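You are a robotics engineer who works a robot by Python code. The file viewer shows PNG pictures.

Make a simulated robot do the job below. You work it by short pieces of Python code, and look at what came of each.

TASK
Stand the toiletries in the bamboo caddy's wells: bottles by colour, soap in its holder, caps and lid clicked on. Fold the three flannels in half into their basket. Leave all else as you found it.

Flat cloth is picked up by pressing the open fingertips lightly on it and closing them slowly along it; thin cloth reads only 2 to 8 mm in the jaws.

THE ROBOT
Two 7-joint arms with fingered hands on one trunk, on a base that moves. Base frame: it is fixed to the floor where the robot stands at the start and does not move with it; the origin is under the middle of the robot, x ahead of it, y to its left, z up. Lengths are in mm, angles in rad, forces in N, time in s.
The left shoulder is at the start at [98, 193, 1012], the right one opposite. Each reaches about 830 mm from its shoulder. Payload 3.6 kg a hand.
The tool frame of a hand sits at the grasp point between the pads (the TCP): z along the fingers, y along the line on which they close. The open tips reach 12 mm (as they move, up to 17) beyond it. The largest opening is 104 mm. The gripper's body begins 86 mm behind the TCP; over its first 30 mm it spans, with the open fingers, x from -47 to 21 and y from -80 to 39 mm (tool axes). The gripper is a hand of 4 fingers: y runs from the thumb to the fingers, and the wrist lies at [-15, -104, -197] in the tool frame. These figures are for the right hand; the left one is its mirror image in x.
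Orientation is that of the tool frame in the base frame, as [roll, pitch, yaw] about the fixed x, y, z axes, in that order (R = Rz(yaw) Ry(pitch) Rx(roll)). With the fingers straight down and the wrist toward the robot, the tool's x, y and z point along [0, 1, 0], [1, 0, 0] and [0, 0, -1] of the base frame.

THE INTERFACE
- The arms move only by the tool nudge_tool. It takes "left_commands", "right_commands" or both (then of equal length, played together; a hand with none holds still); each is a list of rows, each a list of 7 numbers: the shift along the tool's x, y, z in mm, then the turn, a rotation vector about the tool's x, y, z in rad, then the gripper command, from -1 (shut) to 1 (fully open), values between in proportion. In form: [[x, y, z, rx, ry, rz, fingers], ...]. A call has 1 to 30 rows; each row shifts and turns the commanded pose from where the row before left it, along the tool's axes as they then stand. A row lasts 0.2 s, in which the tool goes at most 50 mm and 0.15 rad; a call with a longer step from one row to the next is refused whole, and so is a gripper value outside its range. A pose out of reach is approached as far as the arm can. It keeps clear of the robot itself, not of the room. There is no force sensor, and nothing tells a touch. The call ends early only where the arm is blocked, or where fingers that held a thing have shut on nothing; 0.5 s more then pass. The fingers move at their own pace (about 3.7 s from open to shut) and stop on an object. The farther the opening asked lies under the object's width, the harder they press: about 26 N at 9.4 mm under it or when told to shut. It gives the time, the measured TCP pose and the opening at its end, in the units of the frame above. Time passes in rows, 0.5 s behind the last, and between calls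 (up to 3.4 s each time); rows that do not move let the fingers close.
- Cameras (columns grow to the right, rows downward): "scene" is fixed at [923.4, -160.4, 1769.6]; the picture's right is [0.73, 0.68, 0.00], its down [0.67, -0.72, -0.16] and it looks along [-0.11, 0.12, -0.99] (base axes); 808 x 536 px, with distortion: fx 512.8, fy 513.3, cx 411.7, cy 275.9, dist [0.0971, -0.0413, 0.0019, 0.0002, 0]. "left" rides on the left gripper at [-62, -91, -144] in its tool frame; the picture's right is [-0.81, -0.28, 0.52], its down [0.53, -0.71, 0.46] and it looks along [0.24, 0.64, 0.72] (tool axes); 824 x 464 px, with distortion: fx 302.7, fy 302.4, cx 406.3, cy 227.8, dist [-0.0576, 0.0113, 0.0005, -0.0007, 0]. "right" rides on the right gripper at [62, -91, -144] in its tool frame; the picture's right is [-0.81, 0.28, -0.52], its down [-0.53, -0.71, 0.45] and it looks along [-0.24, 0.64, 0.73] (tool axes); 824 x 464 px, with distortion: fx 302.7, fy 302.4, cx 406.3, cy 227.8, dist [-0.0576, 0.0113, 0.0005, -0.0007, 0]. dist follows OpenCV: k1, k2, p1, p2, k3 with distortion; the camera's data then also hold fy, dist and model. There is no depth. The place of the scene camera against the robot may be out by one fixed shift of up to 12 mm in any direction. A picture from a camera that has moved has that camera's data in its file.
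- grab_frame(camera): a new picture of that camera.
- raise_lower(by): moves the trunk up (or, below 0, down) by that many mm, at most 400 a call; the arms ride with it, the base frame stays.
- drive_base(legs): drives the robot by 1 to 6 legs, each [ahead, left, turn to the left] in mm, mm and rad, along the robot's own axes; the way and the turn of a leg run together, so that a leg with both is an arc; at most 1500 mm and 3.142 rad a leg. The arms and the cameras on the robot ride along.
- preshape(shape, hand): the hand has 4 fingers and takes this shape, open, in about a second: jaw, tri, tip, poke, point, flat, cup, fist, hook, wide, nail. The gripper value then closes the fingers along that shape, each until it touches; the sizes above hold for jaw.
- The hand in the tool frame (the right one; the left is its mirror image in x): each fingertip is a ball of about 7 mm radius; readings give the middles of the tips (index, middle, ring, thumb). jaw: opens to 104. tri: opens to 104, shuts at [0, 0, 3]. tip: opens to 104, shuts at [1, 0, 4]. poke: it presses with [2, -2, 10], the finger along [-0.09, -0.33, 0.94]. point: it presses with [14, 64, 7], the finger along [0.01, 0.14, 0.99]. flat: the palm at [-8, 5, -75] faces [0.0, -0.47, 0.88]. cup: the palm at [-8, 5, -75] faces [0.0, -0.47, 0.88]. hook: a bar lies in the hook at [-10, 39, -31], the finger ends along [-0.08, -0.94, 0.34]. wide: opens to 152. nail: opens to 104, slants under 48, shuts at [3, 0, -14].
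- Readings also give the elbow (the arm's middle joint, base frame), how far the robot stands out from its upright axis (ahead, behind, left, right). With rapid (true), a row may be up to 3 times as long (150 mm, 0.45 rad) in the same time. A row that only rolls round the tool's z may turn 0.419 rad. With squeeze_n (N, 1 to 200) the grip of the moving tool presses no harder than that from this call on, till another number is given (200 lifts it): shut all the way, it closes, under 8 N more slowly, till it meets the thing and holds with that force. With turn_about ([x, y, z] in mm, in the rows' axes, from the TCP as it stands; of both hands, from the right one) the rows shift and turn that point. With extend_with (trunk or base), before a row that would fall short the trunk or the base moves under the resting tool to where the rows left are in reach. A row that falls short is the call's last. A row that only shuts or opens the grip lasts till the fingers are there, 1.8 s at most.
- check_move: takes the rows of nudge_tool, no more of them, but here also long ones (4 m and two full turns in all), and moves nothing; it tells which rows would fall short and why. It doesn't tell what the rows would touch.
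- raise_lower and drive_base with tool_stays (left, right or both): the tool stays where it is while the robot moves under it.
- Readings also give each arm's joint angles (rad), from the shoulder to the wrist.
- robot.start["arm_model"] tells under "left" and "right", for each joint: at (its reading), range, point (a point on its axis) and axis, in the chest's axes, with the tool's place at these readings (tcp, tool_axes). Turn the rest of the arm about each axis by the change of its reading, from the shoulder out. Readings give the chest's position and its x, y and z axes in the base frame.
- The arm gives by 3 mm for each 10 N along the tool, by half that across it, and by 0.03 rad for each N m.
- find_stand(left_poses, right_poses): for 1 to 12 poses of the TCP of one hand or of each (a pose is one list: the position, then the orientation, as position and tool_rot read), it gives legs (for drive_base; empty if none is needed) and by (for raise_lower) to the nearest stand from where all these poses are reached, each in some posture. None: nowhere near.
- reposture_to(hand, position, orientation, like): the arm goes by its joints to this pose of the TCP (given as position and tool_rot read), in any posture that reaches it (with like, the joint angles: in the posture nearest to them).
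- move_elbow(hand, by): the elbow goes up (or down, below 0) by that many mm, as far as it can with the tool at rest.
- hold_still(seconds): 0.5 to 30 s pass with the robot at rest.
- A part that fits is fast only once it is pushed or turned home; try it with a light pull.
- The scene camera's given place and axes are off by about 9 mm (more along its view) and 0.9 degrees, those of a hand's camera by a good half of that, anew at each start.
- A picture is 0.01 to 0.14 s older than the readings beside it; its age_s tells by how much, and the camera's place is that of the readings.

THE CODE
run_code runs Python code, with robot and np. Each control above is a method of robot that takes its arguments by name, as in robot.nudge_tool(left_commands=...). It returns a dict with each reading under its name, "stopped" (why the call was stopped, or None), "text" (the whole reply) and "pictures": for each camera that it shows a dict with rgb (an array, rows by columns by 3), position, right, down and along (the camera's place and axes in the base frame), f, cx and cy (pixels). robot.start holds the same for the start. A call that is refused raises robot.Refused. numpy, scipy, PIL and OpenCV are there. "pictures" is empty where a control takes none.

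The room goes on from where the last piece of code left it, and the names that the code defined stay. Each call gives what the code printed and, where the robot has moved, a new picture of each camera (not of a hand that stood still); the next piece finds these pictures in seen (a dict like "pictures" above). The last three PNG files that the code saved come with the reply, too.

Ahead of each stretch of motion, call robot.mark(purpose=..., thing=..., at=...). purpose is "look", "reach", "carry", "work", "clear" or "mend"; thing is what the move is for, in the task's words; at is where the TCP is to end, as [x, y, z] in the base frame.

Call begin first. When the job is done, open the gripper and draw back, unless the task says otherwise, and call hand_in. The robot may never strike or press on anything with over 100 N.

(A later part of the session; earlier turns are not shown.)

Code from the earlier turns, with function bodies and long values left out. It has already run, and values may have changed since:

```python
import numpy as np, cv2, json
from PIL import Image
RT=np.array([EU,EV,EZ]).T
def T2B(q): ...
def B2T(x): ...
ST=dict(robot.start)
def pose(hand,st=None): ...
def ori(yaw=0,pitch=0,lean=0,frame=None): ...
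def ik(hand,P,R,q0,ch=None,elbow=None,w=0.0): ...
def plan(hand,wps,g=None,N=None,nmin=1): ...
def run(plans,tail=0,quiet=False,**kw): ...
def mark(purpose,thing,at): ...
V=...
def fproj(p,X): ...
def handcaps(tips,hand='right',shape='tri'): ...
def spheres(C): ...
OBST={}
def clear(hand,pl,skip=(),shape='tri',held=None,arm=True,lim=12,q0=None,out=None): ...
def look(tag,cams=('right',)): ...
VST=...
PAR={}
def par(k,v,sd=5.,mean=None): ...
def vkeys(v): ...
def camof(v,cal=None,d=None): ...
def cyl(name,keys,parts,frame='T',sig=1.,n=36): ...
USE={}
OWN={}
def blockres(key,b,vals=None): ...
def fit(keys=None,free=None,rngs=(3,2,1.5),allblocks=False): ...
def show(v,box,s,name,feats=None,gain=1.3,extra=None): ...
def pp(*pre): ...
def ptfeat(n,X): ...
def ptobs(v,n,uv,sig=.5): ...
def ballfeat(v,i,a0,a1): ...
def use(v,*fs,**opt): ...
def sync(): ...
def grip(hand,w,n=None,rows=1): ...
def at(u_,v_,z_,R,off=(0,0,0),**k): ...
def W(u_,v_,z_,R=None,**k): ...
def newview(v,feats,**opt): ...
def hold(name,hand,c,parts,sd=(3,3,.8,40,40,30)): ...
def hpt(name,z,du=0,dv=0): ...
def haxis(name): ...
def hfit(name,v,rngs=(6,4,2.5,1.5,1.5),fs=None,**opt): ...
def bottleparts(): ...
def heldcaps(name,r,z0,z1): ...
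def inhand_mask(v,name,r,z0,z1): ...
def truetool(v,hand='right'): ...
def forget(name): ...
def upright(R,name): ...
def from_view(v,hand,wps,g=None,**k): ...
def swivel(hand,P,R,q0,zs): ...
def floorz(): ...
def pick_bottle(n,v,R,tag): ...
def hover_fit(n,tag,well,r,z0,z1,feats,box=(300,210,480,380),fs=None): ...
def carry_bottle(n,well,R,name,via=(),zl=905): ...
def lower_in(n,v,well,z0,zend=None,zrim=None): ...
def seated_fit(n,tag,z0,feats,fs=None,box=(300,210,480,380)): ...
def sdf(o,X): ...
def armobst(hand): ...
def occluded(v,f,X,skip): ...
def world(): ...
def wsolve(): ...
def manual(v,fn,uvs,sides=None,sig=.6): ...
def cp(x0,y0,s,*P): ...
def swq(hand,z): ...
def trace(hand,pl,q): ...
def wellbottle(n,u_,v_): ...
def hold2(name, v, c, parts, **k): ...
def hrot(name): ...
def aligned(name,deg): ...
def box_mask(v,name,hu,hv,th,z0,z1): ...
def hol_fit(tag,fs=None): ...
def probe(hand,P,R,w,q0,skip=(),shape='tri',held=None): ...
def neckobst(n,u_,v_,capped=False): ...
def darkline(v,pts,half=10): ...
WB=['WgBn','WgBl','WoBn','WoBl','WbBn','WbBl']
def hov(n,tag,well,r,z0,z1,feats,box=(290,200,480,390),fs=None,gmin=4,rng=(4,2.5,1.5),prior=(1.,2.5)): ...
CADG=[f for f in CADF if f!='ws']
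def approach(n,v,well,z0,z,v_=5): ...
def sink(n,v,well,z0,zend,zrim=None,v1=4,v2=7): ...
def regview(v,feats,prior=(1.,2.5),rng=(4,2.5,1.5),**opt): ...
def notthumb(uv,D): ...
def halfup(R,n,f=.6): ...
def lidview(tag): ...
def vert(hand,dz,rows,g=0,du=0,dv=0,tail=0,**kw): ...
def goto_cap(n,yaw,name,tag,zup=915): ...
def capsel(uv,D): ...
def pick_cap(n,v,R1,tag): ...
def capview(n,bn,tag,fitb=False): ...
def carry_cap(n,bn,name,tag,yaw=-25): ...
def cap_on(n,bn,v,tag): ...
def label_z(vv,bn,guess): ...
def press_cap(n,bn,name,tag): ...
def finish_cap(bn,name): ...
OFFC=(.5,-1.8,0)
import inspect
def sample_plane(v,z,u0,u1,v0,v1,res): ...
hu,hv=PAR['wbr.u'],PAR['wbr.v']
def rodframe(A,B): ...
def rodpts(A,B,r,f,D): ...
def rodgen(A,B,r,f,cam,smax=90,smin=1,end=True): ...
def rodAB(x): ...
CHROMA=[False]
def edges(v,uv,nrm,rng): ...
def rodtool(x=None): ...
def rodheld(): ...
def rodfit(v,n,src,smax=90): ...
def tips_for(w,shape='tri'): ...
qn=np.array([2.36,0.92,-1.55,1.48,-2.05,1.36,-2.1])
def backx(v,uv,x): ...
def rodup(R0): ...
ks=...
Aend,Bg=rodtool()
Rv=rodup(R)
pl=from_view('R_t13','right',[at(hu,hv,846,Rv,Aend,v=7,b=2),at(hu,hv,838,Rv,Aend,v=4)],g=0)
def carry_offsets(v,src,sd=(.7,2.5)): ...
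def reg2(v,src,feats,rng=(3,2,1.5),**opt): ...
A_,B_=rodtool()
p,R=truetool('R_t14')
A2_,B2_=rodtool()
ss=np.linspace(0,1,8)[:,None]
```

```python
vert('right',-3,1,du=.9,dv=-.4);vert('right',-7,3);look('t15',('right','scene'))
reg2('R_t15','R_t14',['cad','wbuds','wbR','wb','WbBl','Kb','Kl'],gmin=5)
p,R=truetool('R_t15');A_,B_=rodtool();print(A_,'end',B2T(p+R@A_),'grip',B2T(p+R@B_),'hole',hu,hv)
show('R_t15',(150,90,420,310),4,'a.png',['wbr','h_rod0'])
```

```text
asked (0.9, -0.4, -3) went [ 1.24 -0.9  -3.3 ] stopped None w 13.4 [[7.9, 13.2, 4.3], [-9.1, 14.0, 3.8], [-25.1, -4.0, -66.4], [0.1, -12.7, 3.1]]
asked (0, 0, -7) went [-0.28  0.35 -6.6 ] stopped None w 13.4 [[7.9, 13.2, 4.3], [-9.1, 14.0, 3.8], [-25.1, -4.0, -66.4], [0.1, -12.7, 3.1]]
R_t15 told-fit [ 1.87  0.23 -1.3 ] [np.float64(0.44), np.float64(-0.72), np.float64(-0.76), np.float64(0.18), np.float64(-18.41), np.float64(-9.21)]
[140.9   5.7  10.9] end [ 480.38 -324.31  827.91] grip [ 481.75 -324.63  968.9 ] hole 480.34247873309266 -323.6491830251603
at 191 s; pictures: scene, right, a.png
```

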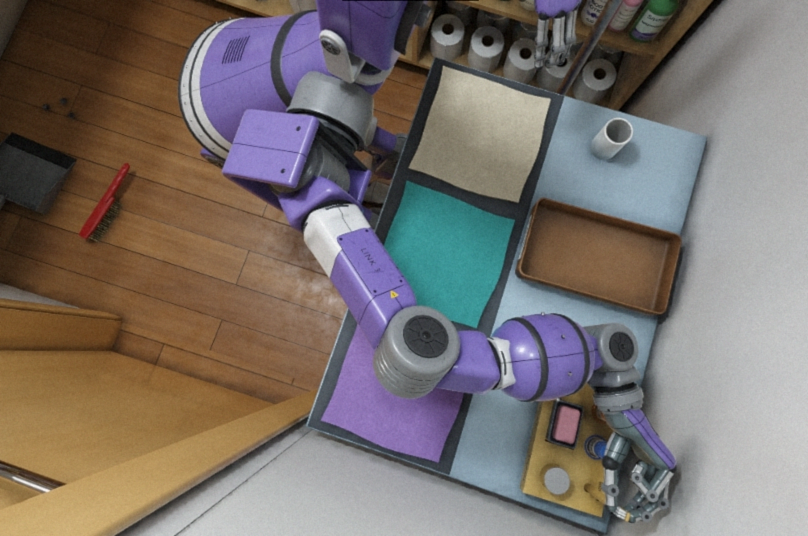

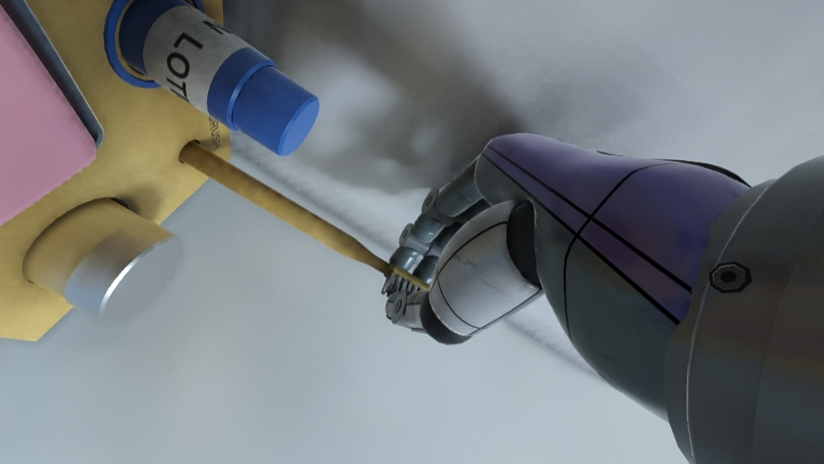

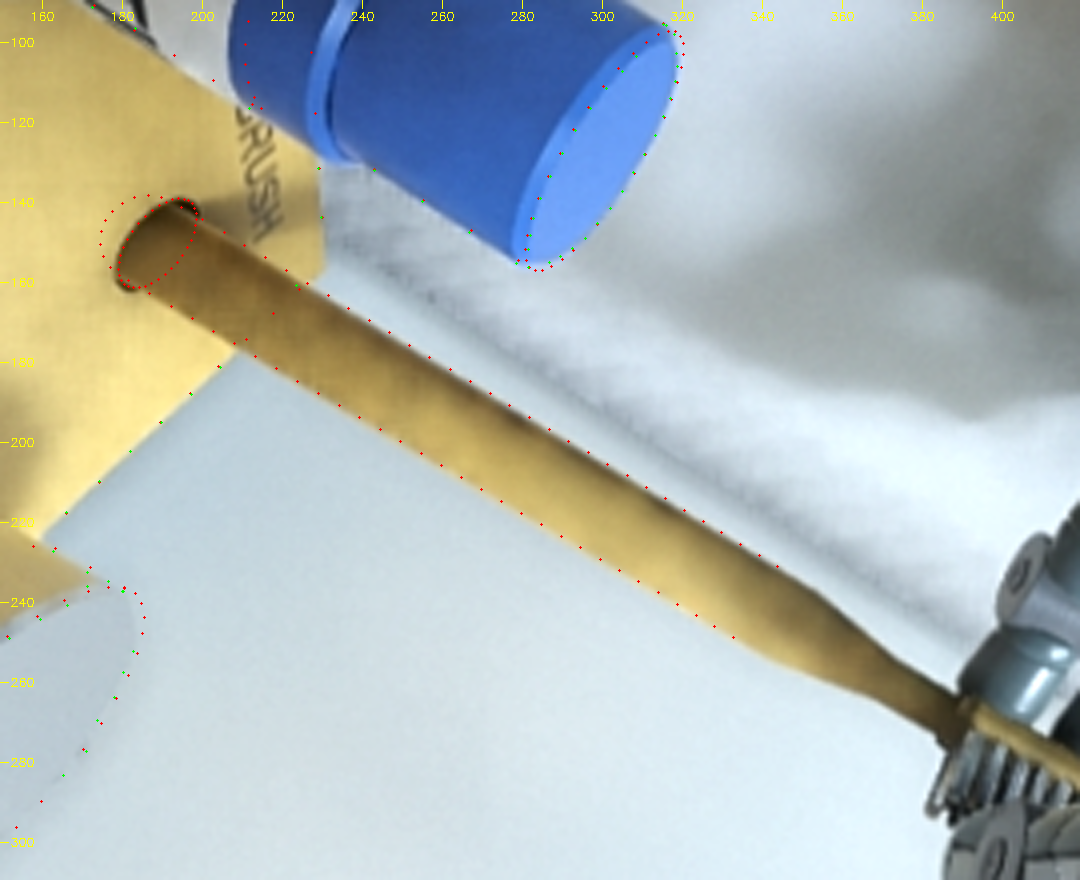

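```python
vert('right',-16.8,5,du=-.6,dv=.5,tail=1);look('t16',('right','scene'))
reg2('R_t16','R_t15',['cad','wbuds','wbR','wb','WbBl','Kb','Kl'],gmin=5)
p,R=truetool('R_t16');A_,B_=rodtool();print(A_,'end',B2T(p+R@A_),'grip',B2T(p+R@B_),'hole',hu,hv)
show('R_t16',(180,110,450,330),4,'a.png',['wbr','h_rod0'])
```

```text
asked (-0.6, 0.5, -16.8) went [ -0.34   0.71 -17.6 ] stopped None w 13.4 [[8.9, 13.3, 3.6], [-9.1, 14.0, 3.8], [-25.1, -4.0, -66.4], [0.1, -12.7, 3.1]]
R_t16 told-fit [ 1.5   0.35 -1.18] [np.float64(1.02), np.float64(-0.17), np.float64(-0.88), np.float64(-1.22), np.float64(-16.64), np.float64(-12.35)]
[140.9   5.7  10.9] end [ 480.02 -323.82  810.19] grip [ 481.76 -324.06  951.18] hole 480.34247873309266 -323.6491830251603
at 192 s; pictures: scene, right, a.png
```

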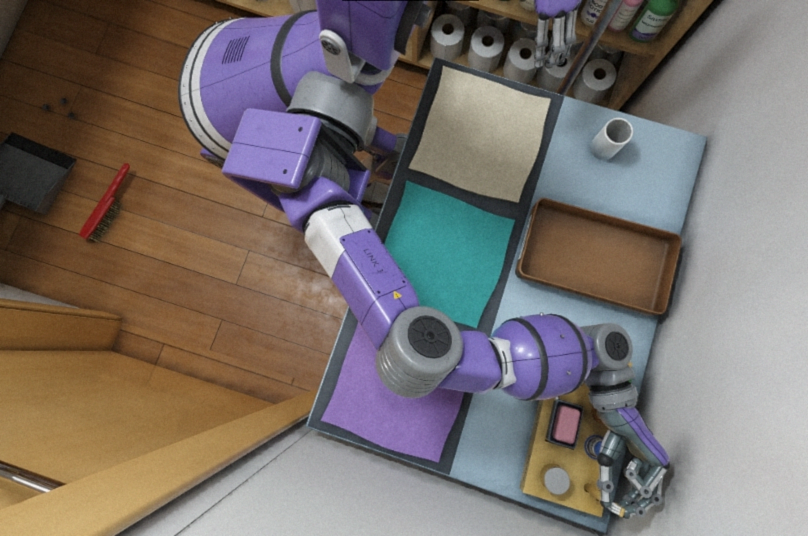

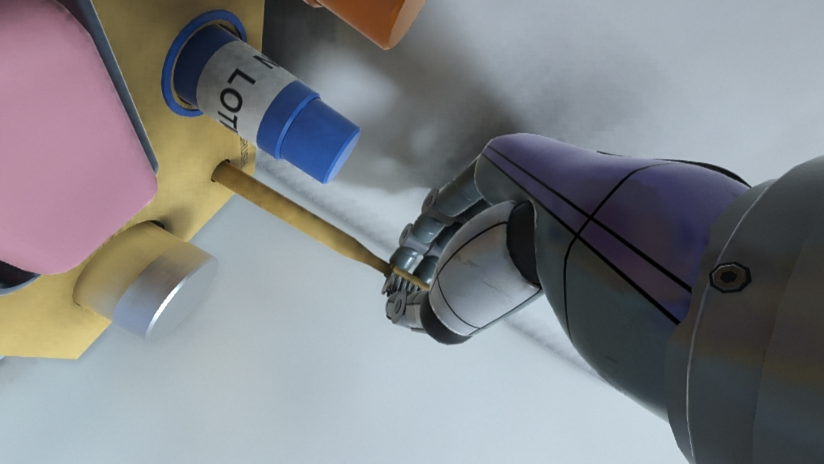

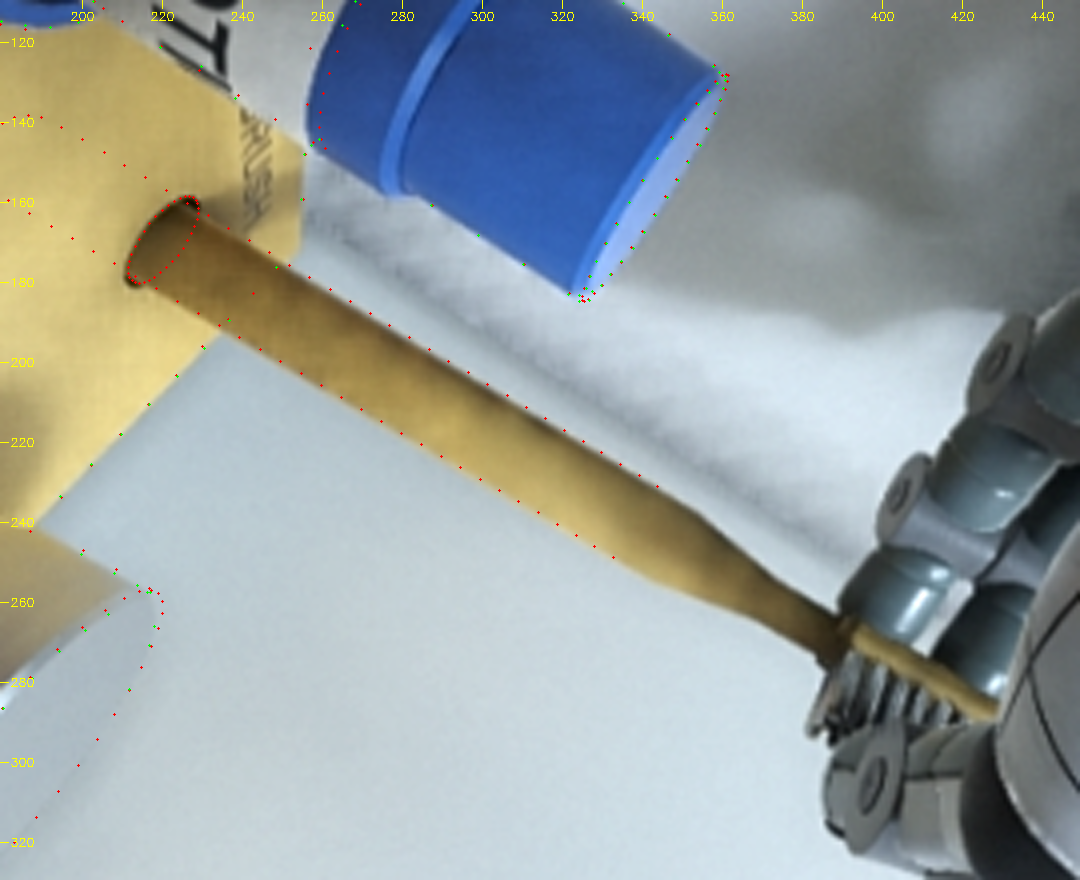

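```python
vert('right',-3.2,2,du=-.3,tail=1);look('t17',('right',))
reg2('R_t17','R_t16',['cad','wbuds','wbR','wb','WbBl','Kb','Kl'],gmin=5)
p,R=truetool('R_t17');A_,B_=rodtool();print(A_,'end',B2T(p+R@A_),'grip',B2T(p+R@B_),'hole',hu,hv)
a_=[cv2.resize(V[v][1]['rgb'][240:320,350:450],None,fx=6,fy=6,interpolation=cv2.INTER_CUBIC) for v in('R_t15','R_t17')];Image.fromarray(np.concatenate(a_,1)).save('a.png')
```

```text
asked (-0.3, 0, -3.2) went [-0.94 -0.12 -0.6 ] stopped None w 13.8 [[8.9, 12.7, 3.1], [-9.1, 14.0, 3.8], [-25.1, -4.0, -66.4], [0.1, -12.7, 3.1]]
R_t17 told-fit [ 1.43  0.37 -1.08] [np.float64(1.43), np.float64(-0.13), np.float64(-0.83), np.float64(-1.34), np.float64(-15.8), np.float64(-13.58)]
[140.9   5.7  10.9] end [ 479.6  -324.25  809.51] grip [ 480.89 -324.2   950.5 ] hole 480.34247873309266 -323.6491830251603
at 193 s; pictures: scene, a.png
```

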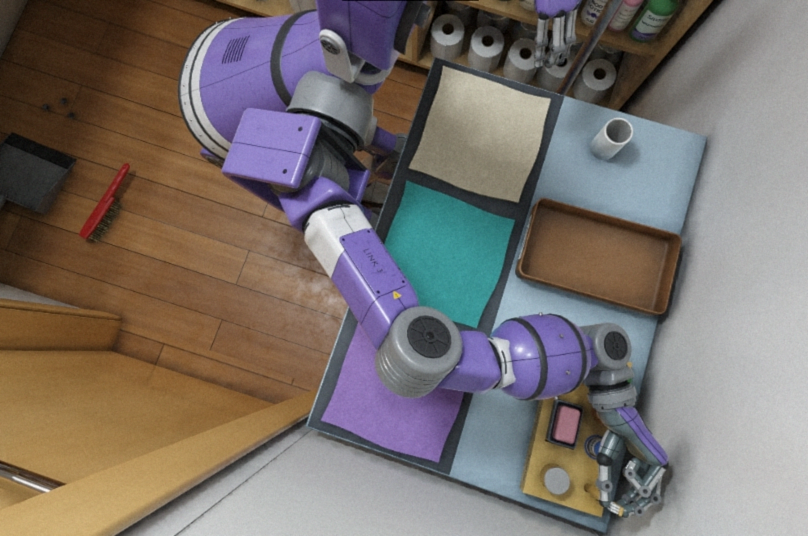

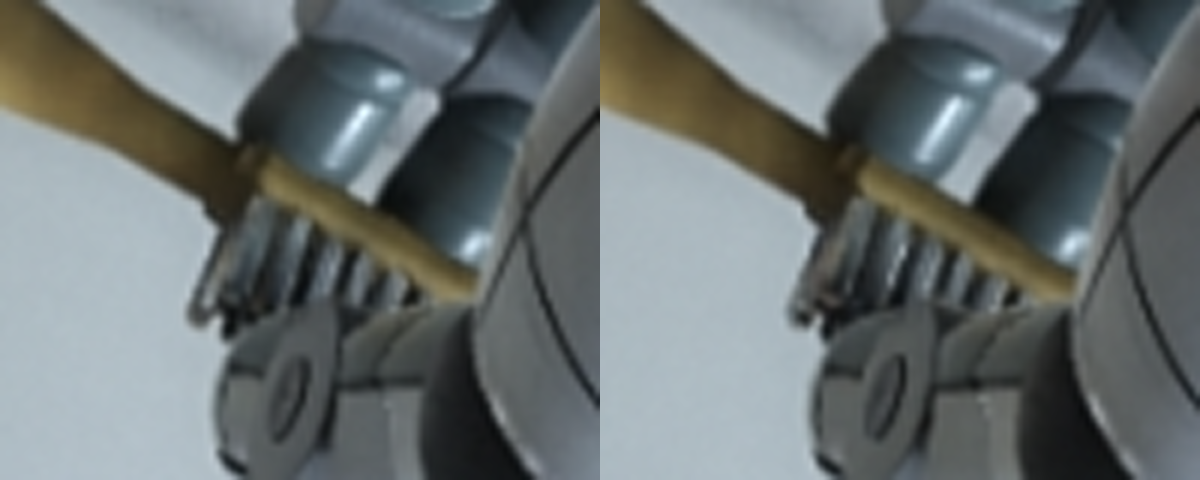

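```python
OBST['brush']=('cyl',hu,hv,13,812,966)
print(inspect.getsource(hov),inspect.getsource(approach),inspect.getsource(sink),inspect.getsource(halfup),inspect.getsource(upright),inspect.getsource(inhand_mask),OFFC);pp('cup');pp('wcup')
p,R=pose('right');c=B2T(p);zb=(R[:,2]@RT);print(zb)
cu,cv=PAR['cup.u'],PAR['cup.v'];Rc_=ori(32)
wps=[W(c[0]-1,c[1]+32,c[2]+4,R,v=12,b=14,g=34),W(440,-215,965,ori(-10,0,62),v=30,b=60),W(370,120,930,ori(12,0,8),v=40,b=70,g=70),W(cu,cv-8,912,Rc_,v=30,b=15,g=70),W(cu,cv,895,Rc_,v=12,g=70)]
pl=plan('right',wps,g=34)
q=clear('right',pl,lim=25)
qq=np.array(ST['right_joint angles'])
for P_,R_ in zip(pl[0],pl[1]):
    qq,e,E,Wp=ik('right',P_,R_,qq);print(B2T(P_).round(),'elbow',B2T(E).round(),qq,round(e,1))
print(probe('right',T2B([cu,cv,866]),Rc_,68,qq))
for yaw in(-25,-40,-55,-70): print(yaw,probe('right',T2B([PAR['wcup.u'],PAR['wcup.v'],875.5]),ori(yaw),64,qn,skip=('cup',)))
```

```text
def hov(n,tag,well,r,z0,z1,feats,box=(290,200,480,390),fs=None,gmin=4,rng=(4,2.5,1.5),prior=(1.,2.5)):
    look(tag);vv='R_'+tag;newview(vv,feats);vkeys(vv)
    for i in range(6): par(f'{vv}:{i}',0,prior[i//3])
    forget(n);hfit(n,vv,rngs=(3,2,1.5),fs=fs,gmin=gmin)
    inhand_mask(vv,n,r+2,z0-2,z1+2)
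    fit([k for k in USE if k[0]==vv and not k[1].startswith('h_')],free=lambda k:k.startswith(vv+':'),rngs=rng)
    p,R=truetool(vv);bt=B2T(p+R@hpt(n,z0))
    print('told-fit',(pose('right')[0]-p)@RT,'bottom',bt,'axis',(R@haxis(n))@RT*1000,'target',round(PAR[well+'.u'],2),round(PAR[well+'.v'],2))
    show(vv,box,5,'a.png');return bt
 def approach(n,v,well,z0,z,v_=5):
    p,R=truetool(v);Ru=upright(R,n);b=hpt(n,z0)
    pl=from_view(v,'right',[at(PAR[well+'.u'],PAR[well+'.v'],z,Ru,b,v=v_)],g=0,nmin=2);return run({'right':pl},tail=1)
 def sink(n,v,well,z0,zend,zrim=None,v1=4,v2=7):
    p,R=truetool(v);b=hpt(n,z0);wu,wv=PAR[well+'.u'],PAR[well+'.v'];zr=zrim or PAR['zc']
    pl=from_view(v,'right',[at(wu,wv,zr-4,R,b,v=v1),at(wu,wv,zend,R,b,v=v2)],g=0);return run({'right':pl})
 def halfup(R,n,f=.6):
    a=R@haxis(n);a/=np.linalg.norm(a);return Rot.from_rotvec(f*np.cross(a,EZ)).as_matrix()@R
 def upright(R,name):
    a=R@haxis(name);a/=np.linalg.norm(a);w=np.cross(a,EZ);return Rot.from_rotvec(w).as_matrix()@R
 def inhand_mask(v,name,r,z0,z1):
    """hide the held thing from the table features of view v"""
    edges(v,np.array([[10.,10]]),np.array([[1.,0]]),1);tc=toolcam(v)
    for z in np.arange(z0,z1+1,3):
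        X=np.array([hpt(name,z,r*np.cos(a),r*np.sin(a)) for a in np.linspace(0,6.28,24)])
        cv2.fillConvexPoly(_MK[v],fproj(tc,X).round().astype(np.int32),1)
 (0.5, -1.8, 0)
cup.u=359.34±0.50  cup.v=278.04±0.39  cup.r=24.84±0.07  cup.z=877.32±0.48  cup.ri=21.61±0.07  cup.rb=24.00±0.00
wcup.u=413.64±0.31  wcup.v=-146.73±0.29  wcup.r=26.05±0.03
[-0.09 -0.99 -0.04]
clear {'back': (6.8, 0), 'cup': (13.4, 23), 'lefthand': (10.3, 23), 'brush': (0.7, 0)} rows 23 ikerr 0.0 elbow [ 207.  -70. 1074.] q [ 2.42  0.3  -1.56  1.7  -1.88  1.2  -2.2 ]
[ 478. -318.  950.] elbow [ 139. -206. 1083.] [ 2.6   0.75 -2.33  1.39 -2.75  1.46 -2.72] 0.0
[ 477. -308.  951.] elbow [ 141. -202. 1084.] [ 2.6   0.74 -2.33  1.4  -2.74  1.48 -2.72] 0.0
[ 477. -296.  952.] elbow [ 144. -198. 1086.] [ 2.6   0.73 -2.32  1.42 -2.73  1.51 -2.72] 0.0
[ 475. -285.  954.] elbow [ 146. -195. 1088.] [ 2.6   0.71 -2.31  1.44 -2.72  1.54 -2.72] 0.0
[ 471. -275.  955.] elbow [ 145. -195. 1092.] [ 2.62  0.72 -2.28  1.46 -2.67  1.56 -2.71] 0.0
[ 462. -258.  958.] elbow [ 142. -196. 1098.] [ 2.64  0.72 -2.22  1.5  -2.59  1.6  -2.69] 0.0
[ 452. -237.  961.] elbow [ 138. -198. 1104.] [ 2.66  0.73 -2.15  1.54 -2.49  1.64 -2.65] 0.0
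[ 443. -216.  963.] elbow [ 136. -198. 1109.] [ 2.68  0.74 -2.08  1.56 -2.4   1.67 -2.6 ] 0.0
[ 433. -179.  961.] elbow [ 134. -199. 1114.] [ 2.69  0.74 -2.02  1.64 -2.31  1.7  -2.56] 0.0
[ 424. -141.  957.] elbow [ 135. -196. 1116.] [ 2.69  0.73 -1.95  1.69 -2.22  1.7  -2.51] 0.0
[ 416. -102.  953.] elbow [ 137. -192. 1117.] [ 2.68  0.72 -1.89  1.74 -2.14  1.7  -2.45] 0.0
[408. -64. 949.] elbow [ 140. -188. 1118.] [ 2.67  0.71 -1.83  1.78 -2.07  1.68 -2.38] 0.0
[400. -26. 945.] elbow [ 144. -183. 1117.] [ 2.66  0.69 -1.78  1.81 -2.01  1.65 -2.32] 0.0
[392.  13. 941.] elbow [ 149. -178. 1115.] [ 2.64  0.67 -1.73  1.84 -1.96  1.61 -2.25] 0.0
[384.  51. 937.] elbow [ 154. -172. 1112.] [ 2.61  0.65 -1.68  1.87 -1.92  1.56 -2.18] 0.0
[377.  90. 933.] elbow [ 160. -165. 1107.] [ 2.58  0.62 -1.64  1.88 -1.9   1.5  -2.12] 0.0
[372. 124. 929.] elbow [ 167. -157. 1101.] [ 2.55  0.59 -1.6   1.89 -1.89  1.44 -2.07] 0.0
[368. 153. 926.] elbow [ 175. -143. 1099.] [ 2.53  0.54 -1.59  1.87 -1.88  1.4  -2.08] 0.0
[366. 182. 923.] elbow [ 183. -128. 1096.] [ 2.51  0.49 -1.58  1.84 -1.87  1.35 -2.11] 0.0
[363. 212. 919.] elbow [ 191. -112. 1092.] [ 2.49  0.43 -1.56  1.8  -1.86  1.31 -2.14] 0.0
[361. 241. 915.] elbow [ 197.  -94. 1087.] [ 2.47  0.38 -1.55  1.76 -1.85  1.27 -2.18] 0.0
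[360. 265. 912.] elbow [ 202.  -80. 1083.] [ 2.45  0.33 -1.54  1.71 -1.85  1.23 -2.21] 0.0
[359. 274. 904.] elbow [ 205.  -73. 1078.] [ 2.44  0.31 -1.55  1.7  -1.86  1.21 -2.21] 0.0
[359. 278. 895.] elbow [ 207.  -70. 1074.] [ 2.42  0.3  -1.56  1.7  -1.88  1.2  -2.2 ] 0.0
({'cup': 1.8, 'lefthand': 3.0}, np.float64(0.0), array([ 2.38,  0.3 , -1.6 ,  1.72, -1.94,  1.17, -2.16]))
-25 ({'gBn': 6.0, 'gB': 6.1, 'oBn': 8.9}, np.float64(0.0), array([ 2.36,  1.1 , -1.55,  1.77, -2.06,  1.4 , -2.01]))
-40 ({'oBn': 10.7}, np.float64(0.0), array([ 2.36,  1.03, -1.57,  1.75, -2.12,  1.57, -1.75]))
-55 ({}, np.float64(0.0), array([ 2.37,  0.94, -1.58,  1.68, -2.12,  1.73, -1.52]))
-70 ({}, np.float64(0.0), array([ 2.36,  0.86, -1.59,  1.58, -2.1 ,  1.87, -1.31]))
at 193 s; pictures: none, as the robot has not moved
```

```python
def probe2(hand,P,R,w,q0,k,shape='tri'):
    tp=np.array(tips_for(w,shape),float)
    Sp=spheres(handcaps(tp,hand));X=B2T(P+Sp[:,:3]@R.T);q,e,E,Wp=ik(hand,P,R,q0)
    A=np.array([B2T(E+(Wp-E)*s) for s in(0,.25,.5,.75,1)]);X=np.r_[X,A];rad=np.r_[Sp[:,3],70,60,72,62,55]
    d=sdf(OBST[k],X)-rad;i=d.argmin();S_=OBST[k][1];j=(np.linalg.norm(S_[:,:3]-X[i],axis=1)-S_[:,3]).argmin()
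    return d[i].round(1),X[i].round(),rad[i],S_[j].round(),q.round(2),B2T(E).round()
for yaw in(-60,-45,-30,-15,0,15,32,45,55): print(yaw,probe2('right',T2B([cu,cv,866]),ori(yaw),68,qq,'lefthand'))
print(B2T(pose('left')[0]),B2T(pose('left')[0]+np.array(ST['left_fingertips'])@pose('left')[1].T))
```

```text
-60 (np.float64(-4.7), array([ 270.,  293., 1066.]), np.float64(62.0), array([ 214.,  304., 1032.,    9.]), array([ 2.44, -0.22, -1.7 ,  1.12, -1.77,  1.96, -0.85]), array([ 197.,   89., 1074.]))
-45 (np.float64(-6.3), array([ 257.,  271., 1068.]), np.float64(62.0), array([ 214.,  304., 1032.,    9.]), array([ 2.46, -0.13, -1.7 ,  1.31, -1.83,  1.86, -0.99]), array([ 203.,   61., 1081.]))
-30 (np.float64(-6.9), array([ 261.,  317., 1063.]), np.float64(55.0), array([ 209.,  312., 1041.,    9.]), array([ 2.46, -0.04, -1.68,  1.46, -1.91,  1.75, -1.16]), array([ 208.,   33., 1082.]))
-15 (np.float64(-11.1), array([ 255.,  291., 1063.]), np.float64(55.0), array([ 214.,  304., 1032.,    9.]), array([ 2.45,  0.06, -1.66,  1.59, -1.98,  1.63, -1.35]), array([ 211.,    5., 1080.]))
0 (np.float64(1.8), array([ 255.,  263., 1063.]), np.float64(55.0), array([ 214.,  304., 1032.,    9.]), array([ 2.43,  0.15, -1.64,  1.67, -2.02,  1.49, -1.57]), array([ 212.,  -23., 1075.]))
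15 (np.float64(3.3), array([ 240.,  318., 1026.]), np.float64(18.0), array([ 214.,  304., 1032.,    9.]), array([ 2.41,  0.23, -1.62,  1.72, -2.02,  1.34, -1.83]), array([ 211.,  -48., 1068.]))
32 (np.float64(3.0), array([ 233.,  282., 1026.]), np.float64(18.0), array([ 214.,  304., 1025.,    8.]), array([ 2.38,  0.3 , -1.6 ,  1.72, -1.94,  1.17, -2.16]), array([ 209.,  -71., 1059.]))
45 (np.float64(23.6), array([ 236.,  253., 1026.]), np.float64(18.0), array([ 201.,  290., 1031.,    9.]), array([ 2.34,  0.34, -1.56,  1.69, -1.83,  1.07, -2.47]), array([ 208.,  -82., 1050.]))
55 (np.float64(43.8), array([ 242.,  232., 1026.]), np.float64(18.0), array([ 201.,  290., 1031.,    9.]), array([ 2.3 ,  0.35, -1.51,  1.64, -1.73,  1.04, -2.74]), array([ 208.,  -85., 1038.]))
[156.3 340.8 985.1] [[183.22 288.71 982.48]
 [197.53 296.97 981.02]
 [212.34 304.6  985.25]
 [124.73 390.88 983.41]]
at 193 s; pictures: none, as the robot has not moved
```

```python
Rc_=ori(46)
p,R=pose('right');c=B2T(p)
mark('clear','toothbrush',T2B([c[0]-2,c[1]+34,c[2]+3]))
grip('right',33,200)
p,R=pose('right');c=B2T(p)
wps=[W(c[0]-2,c[1]+34,c[2]+4,R,v=12,b=14,g=33),W(440,-215,965,ori(-8,0,62),v=30,b=60),W(370,105,930,ori(22,0,6),v=42,b=70,g=70),W(cu,cv-12,912,Rc_,v=30,b=15,g=70),W(cu,cv,895,Rc_,v=12,g=70)]
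pl=plan('right',wps,g=33)
q=clear('right',pl,lim=25)
k=4
run({'right':(pl[0][:k+1],pl[1][:k+1],pl[2][:k+1])},quiet=True) if False else None
mark('reach','beaker',T2B([cu,cv,866]))
run({'right':pl},tail=1);look('u1',('right','scene'))
regview('R_u1',['cup','cupi','mat','tab'],rng=(5,3,2,1.5))
show('R_u1',(250,150,480,400),4,'a.png');show('S_u1',(520,330,660,535),5,'b.png')
```

```text
t 194.4 stopped: None
right T [ 477.8 -318.3  947.2] w 33.2 elbowT [ 139. -206. 1082.] q [2.595, 0.756, -2.335, 1.389, -2.747, 1.454, -2.721]
   tips [[9.0, 23.3, 3.9], [-7.7, 23.3, 4.1], [-25.2, -6.8, -56.2], [-0.8, -24.0, 3.0]]
   TEXT ["right joints allow a turn about the tool's z of: [0.524, -0.349]"]
clear {'back': (7.0, 0), 'cup': (13.6, 23), 'brush': (0.2, 0)} rows 23 ikerr 0.0 elbow [ 205.  -81. 1073.] q [ 2.42  0.33 -1.57  1.66 -1.74  1.07 -2.52]
right rows 24 err [-1.    0.61  1.  ] [-0.31 -0.02  0.35]
t 199.4 stopped: None
right T [358.3 278.7 896. ] w 68.3 elbowT [ 205.  -81. 1073.] q [2.424, 0.328, -1.566, 1.662, -1.733, 1.08, -2.524]
   tips [[9.4, 42.2, 4.0], [-7.7, 42.1, 4.2], [-25.5, -6.9, -54.8], [0.1, -43.6, 2.5]]
   TEXT ["right joints allow a turn about the tool's z of: [2.094, -0.175]"]
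R_u1 told-fit [-0.44  0.31 -0.21]
at 199 s; pictures: scene, right, a.png, b.png
```

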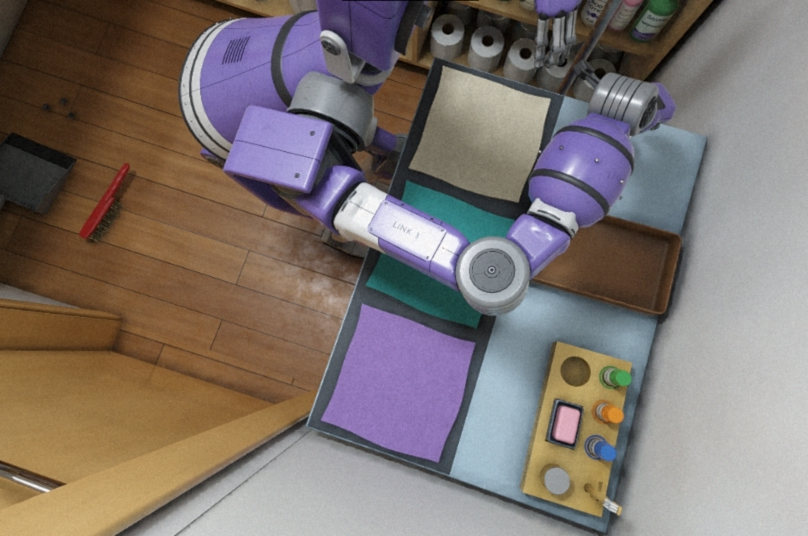

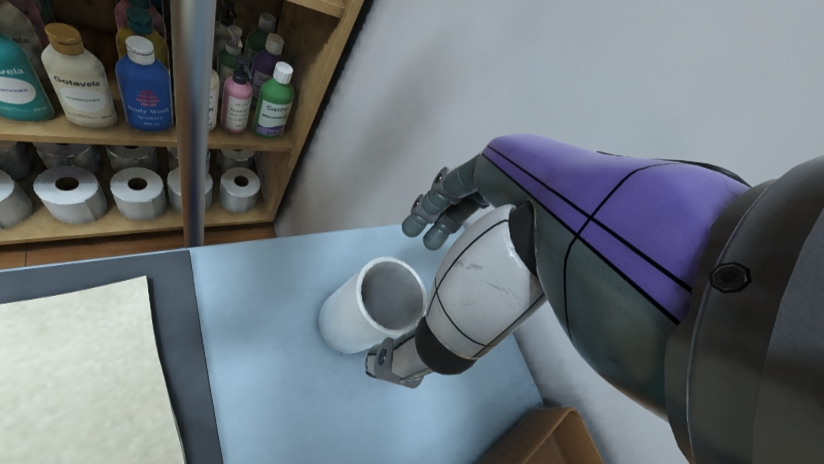

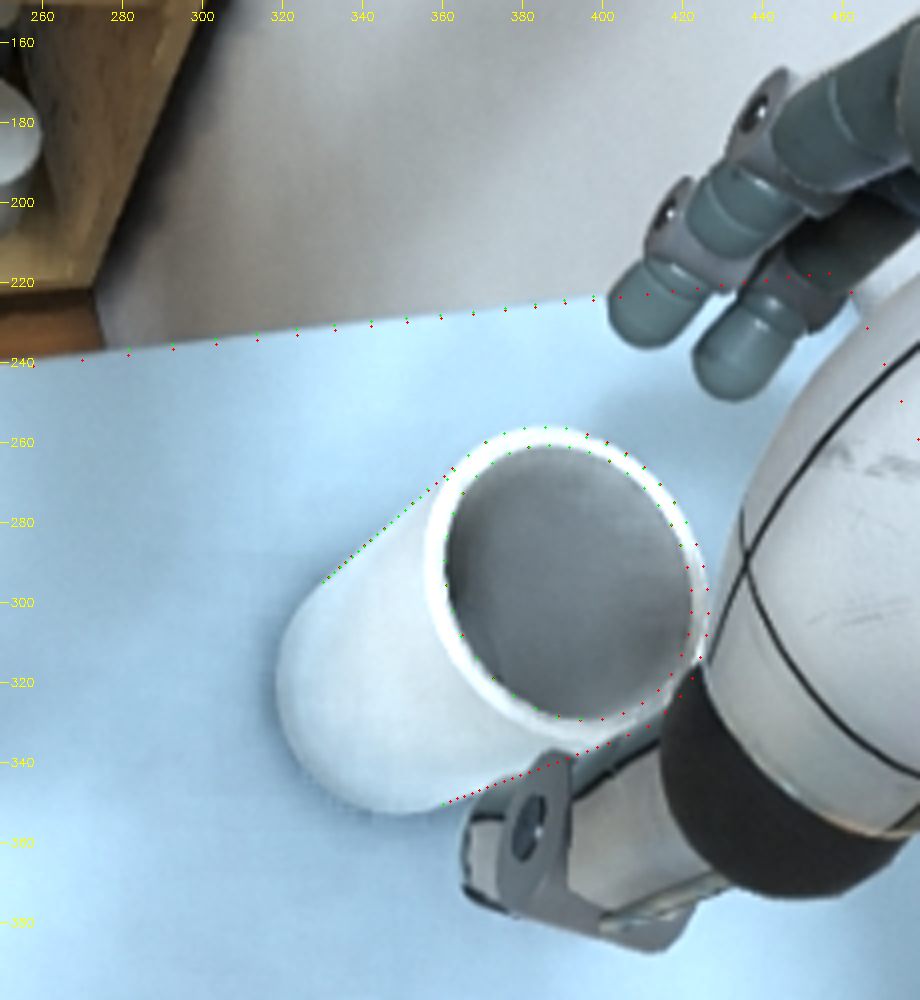

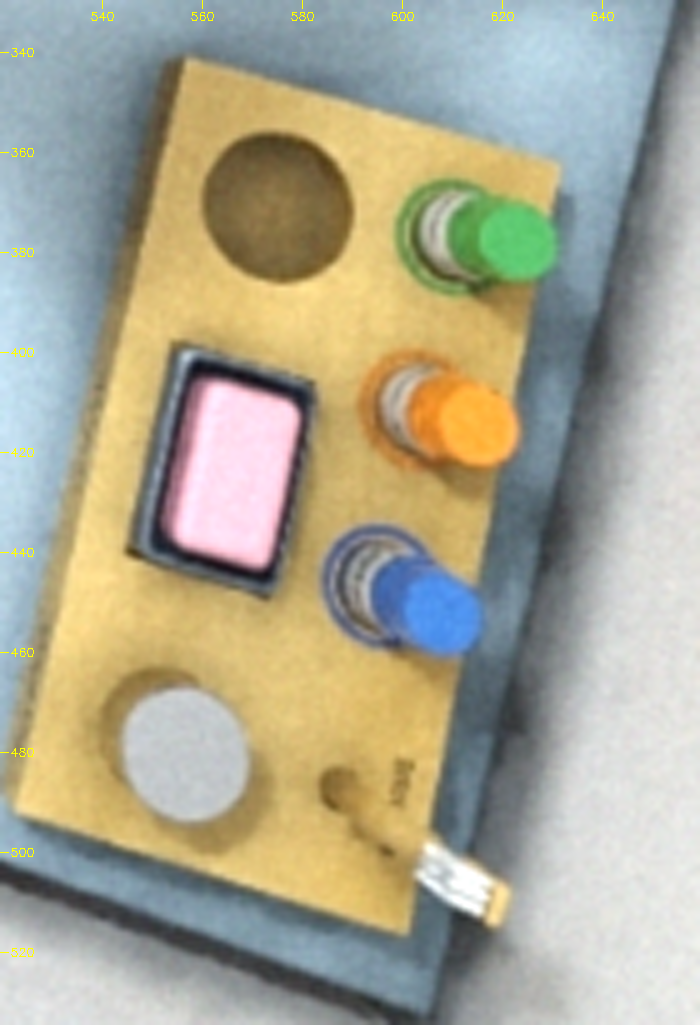

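```python
pl=from_view('R_u1','right',[at(cu,cv,867,Rc_,(.4,-1.3,0),v=9)],g=62)
run({'right':pl},quiet=True);grip('right',0,14)
look('u2');OBST.pop('cup');regview('R_u2',['mat','tab','bas'],prior=(.6,2.))
hold2('cup','R_u2',[cu,cv,863],[('cyl',PAR['cup.r'],PAR['zt']+3,PAR['cup.z'],['topfar','sil']),('cyl',PAR['cup.ri'],PAR['zt'],PAR['cup.z'],['top'])],sd=(3,3,.7,25,25,30))
hfit('cup','R_u2',gmin=5);print(hpt('cup',PAR['zt']),haxis('cup')*1000)
show('R_u2',(290,190,490,390),5,'a.png')
```

```text
t 202.2 stopped: None
right T [360.2 279.1 866.5] w 41.8 elbowT [ 207.  -82. 1056.] q [2.374, 0.335, -1.595, 1.679, -1.799, 1.038, -2.487]
   tips [[8.8, 27.5, 4.6], [-8.8, 27.4, 3.8], [-25.3, -7.1, -61.1], [0.0, -30.2, 3.2]]
   TEXT ["right joints allow a turn about the tool's z of: [2.094, -0.175]"]
R_u2 told-fit [-0.34  0.92  0.78]
h_cup.x=-1.20±0.66  h_cup.y=-1.24±0.34  h_cup.z=-0.11±0.65  h_cup.a=-5.65±10.03  h_cup.b=-7.31±19.47  h_cup.c=0.02±30.00
[ 0.03 -2.73 62.95] [  11.99    0.94 -999.93]
at 202 s; pictures: scene, right, a.png
```

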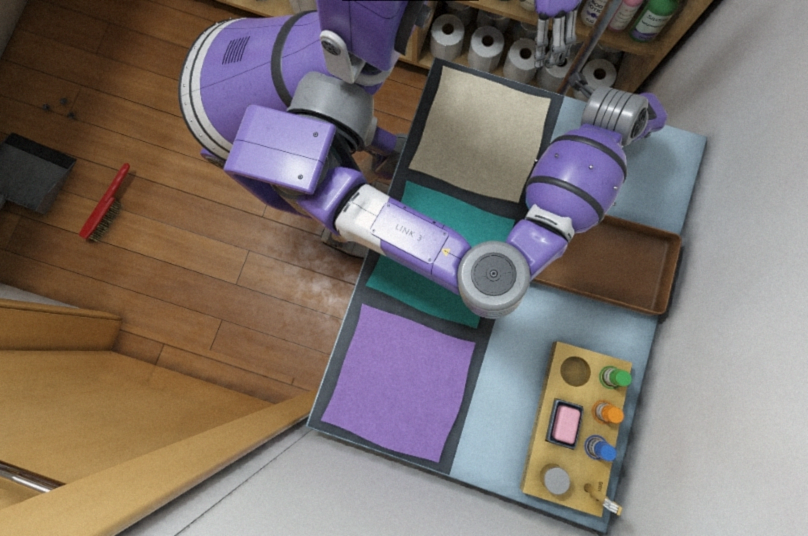

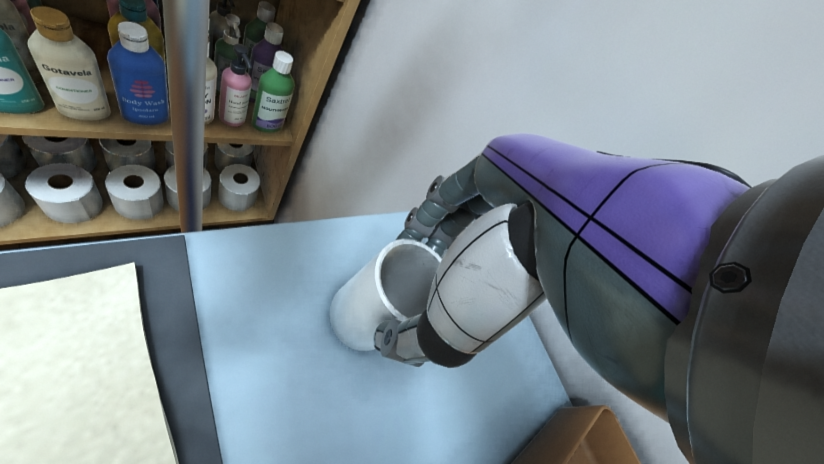

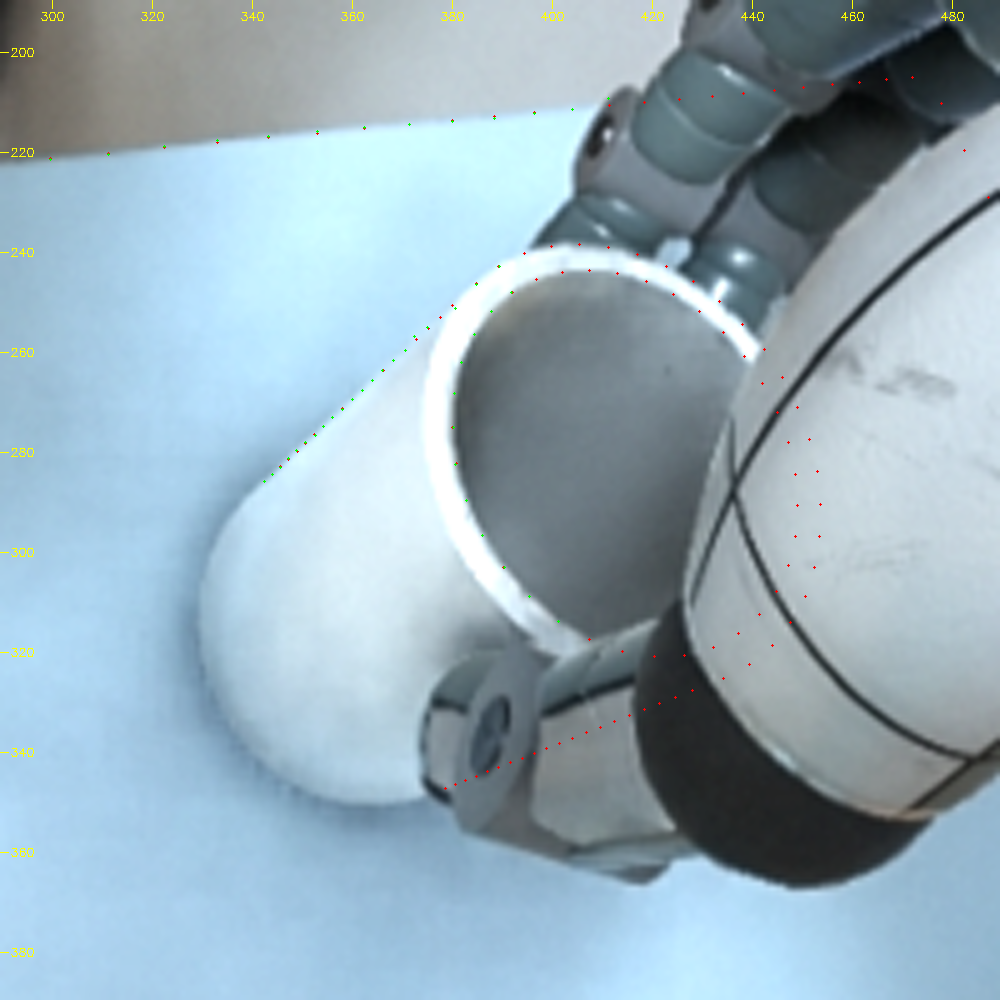

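```python
par('cupb.r',24,1);par('cupb.z',PAR['zt']+1.5,.01)
cyl('cupb',['cup.u','cup.v','cupb.r','cupb.z','cup.z'],['bot']);OWN['cupb']=('cup',)
ks=[(v,'cupb') for v in('R_u1','R_e1','R_e2')]
for v,n in ks: use(v,n,gmin=3)
fit(ks,lambda k:k=='cupb.r',rngs=(2.5,2,1.5));pp('cupb')
forget('cup')
hold2('cup','R_u2',[cu,cv,863],[('cyl',PAR['cup.r'],PAR['zt']+3,PAR['cup.z'],['topfar','sil']),('cyl',PAR['cup.ri'],PAR['zt'],PAR['cup.z'],['top']),('cyl',PAR['cupb.r'],PAR['cupb.z'],PAR['cup.z'],['bot'])],sd=(3,3,.7,25,25,30))
hfit('cup','R_u2',gmin=3);print(hpt('cup',PAR['zt']),haxis('cup')*1000)
show('R_u2',(290,190,490,390),4,'b.png')
ZB=PAR['zt'];b=hpt('cup',ZB);wu,wv=PAR['wcup.u'],PAR['wcup.v'];Rw=upright(ori(-50),'cup');p,R=pose('right');c=B2T(p)
pl=plan('right',[W(c[0],c[1]-3,932,R,v=22,b=35),at(wu-14,wv+50,862,Rw,b,v=38,b=25),at(wu,wv,845,Rw,b,v=12)],g=0)
clear('right',(pl[0],pl[1],pl[2]*0+44),held=[(hpt('cup',ZB+25),hpt('cup',ZB+50),25)]+[(hpt('cup',ZB+4,21*np.cos(a),21*np.sin(a)),hpt('cup',ZB+4.1,21*np.cos(a),21*np.sin(a)),4) for a in np.arange(0,6.28,.52)],skip=('table',),lim=25)
```

```text
cupb.r=24.55±0.06  cupb.z=804.38±0.00
h_cup.x=-1.15±0.31  h_cup.y=-1.22±0.14  h_cup.z=-0.10±0.60  h_cup.a=-4.27±2.35  h_cup.b=-9.48±2.78  h_cup.c=0.08±29.99
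[-0.03 -2.53 62.94] [  12.59   -1.56 -999.92]
clear {'basket': (18.5, 14), 'caddy': (10.6, 22), 'gB': (21.3, 22), 'gBn': (22.9, 22)} rows 22 ikerr 0.0 elbow [  99. -247. 1077.] q [ 2.58  0.96 -1.76  1.68 -2.01  1.63 -1.6 ]
at 202 s; pictures: b.png
```

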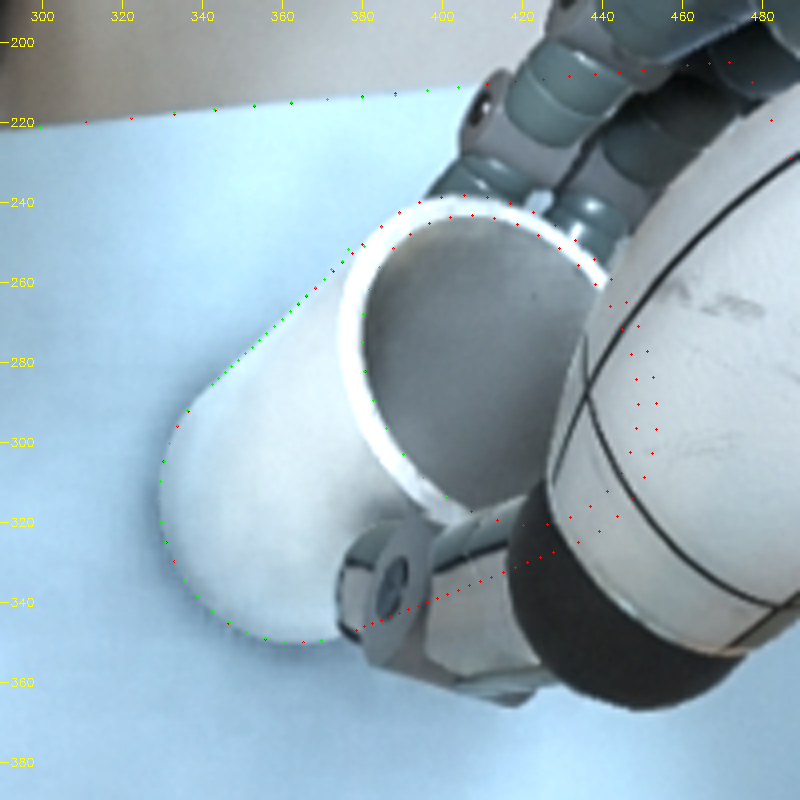

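```python
mark('carry','beaker',at(wu,wv,floorz(),Rw,b)['p'])
run({'right':pl},tail=1)
FC=[f for f in CADG if f not in('wbr',)]+[f for f in WB if f[3]=='l']+['Kb','Kl']
bt=hov('cup','u3','wcup',25,ZB,PAR['cup.z'],FC,gmin=3)
```

```text
right rows 23 err [-0.86 -0.57 -2.03] [ 0.3  -0.   -0.19]
t 207.1 stopped: None
right T [ 413.9 -149.8  905.9] w 41.3 elbowT [  98. -248. 1077.] q [2.581, 0.965, -1.775, 1.684, -2.002, 1.625, -1.588]
   tips [[8.8, 27.5, 4.6], [-8.8, 27.4, 3.8], [-24.1, -5.3, -66.2], [0.0, -30.2, 3.2]]
   TEXT ["right joints allow a turn about the tool's z of: [1.571, -1.047]"]
h_cup.x=-1.14±0.29  h_cup.y=-1.31±0.15  h_cup.z=-0.19±0.58  h_cup.a=1.14±2.37  h_cup.b=5.12±2.49  h_cup.c=0.16±29.99
told-fit [ 0.64 -0.23 -0.43] bottom [ 412.31 -146.    843.34] axis [ -4.43 -17.5  999.84] target 413.64 -146.73
at 207 s; pictures: scene, right, a.png
```

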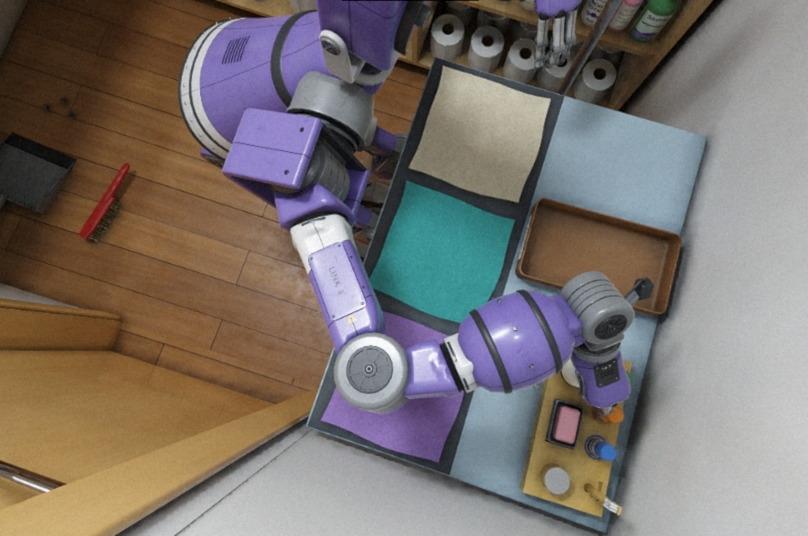

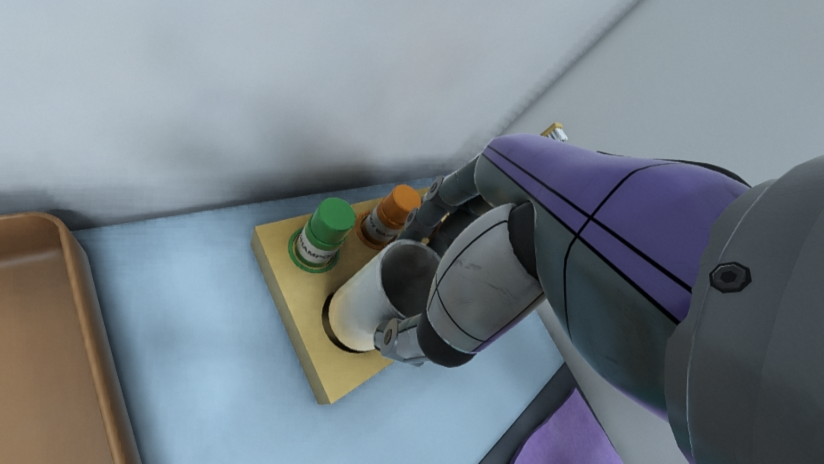

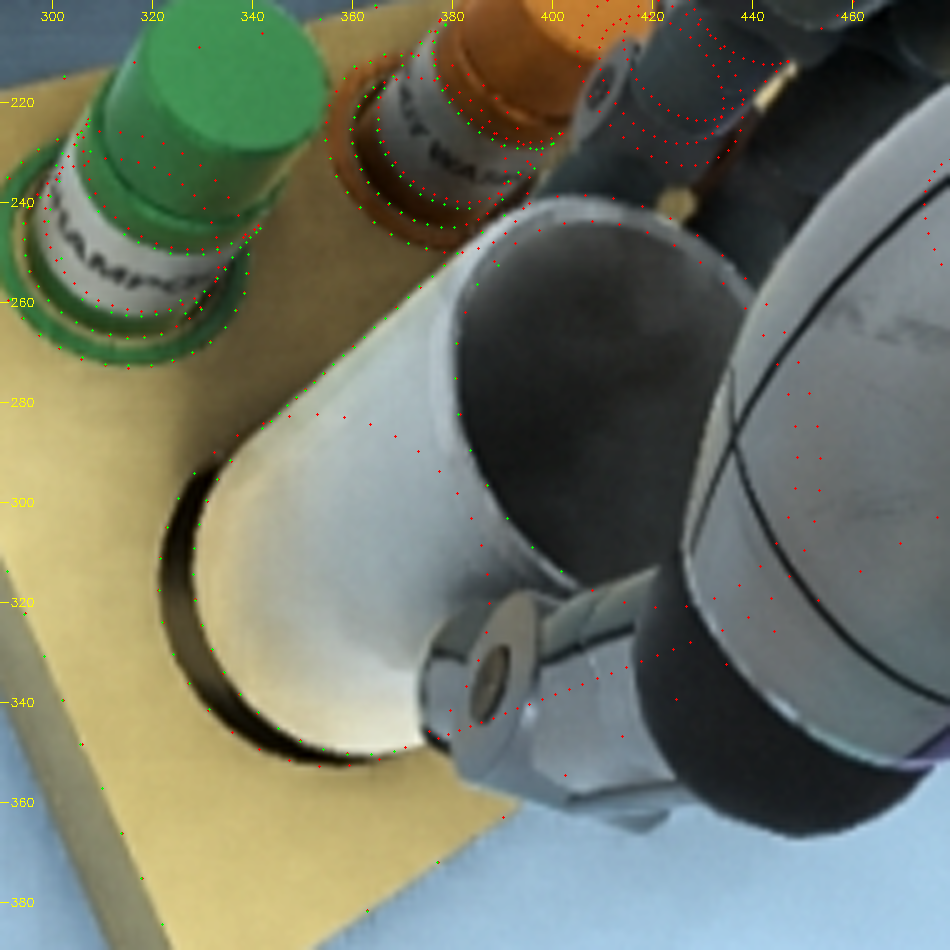

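```python
approach('cup','R_u3','wcup',ZB,836,v_=4)
bt=hov('cup','u4','wcup',25,ZB,PAR['cup.z'],[f for f in FC if f!='wcup'],gmin=3)
```

```text
right rows 3 err [ 1.25  0.14 -0.64] [-0.11 -0.22  0.06]
t 207.8 stopped: None
right T [ 416.1 -149.1  898.4] w 41.3 elbowT [ 102. -246. 1075.] q [2.567, 0.953, -1.785, 1.682, -2.021, 1.623, -1.58]
   tips [[8.8, 27.5, 4.6], [-8.8, 27.4, 3.8], [-24.1, -5.3, -66.2], [0.0, -30.2, 3.2]]
   TEXT ["right joints allow a turn about the tool's z of: [1.571, -1.047]"]
h_cup.x=-1.20±0.29  h_cup.y=-1.33±0.15  h_cup.z=-0.09±0.58  h_cup.a=1.41±2.34  h_cup.b=4.83±2.52  h_cup.c=0.22±29.99
told-fit [ 0.53  0.13 -0.64] bottom [ 414.42 -146.88  836.09] axis [ -1.26   3.32 999.99] target 413.64 -146.73
at 208 s; pictures: scene, right, a.png
```

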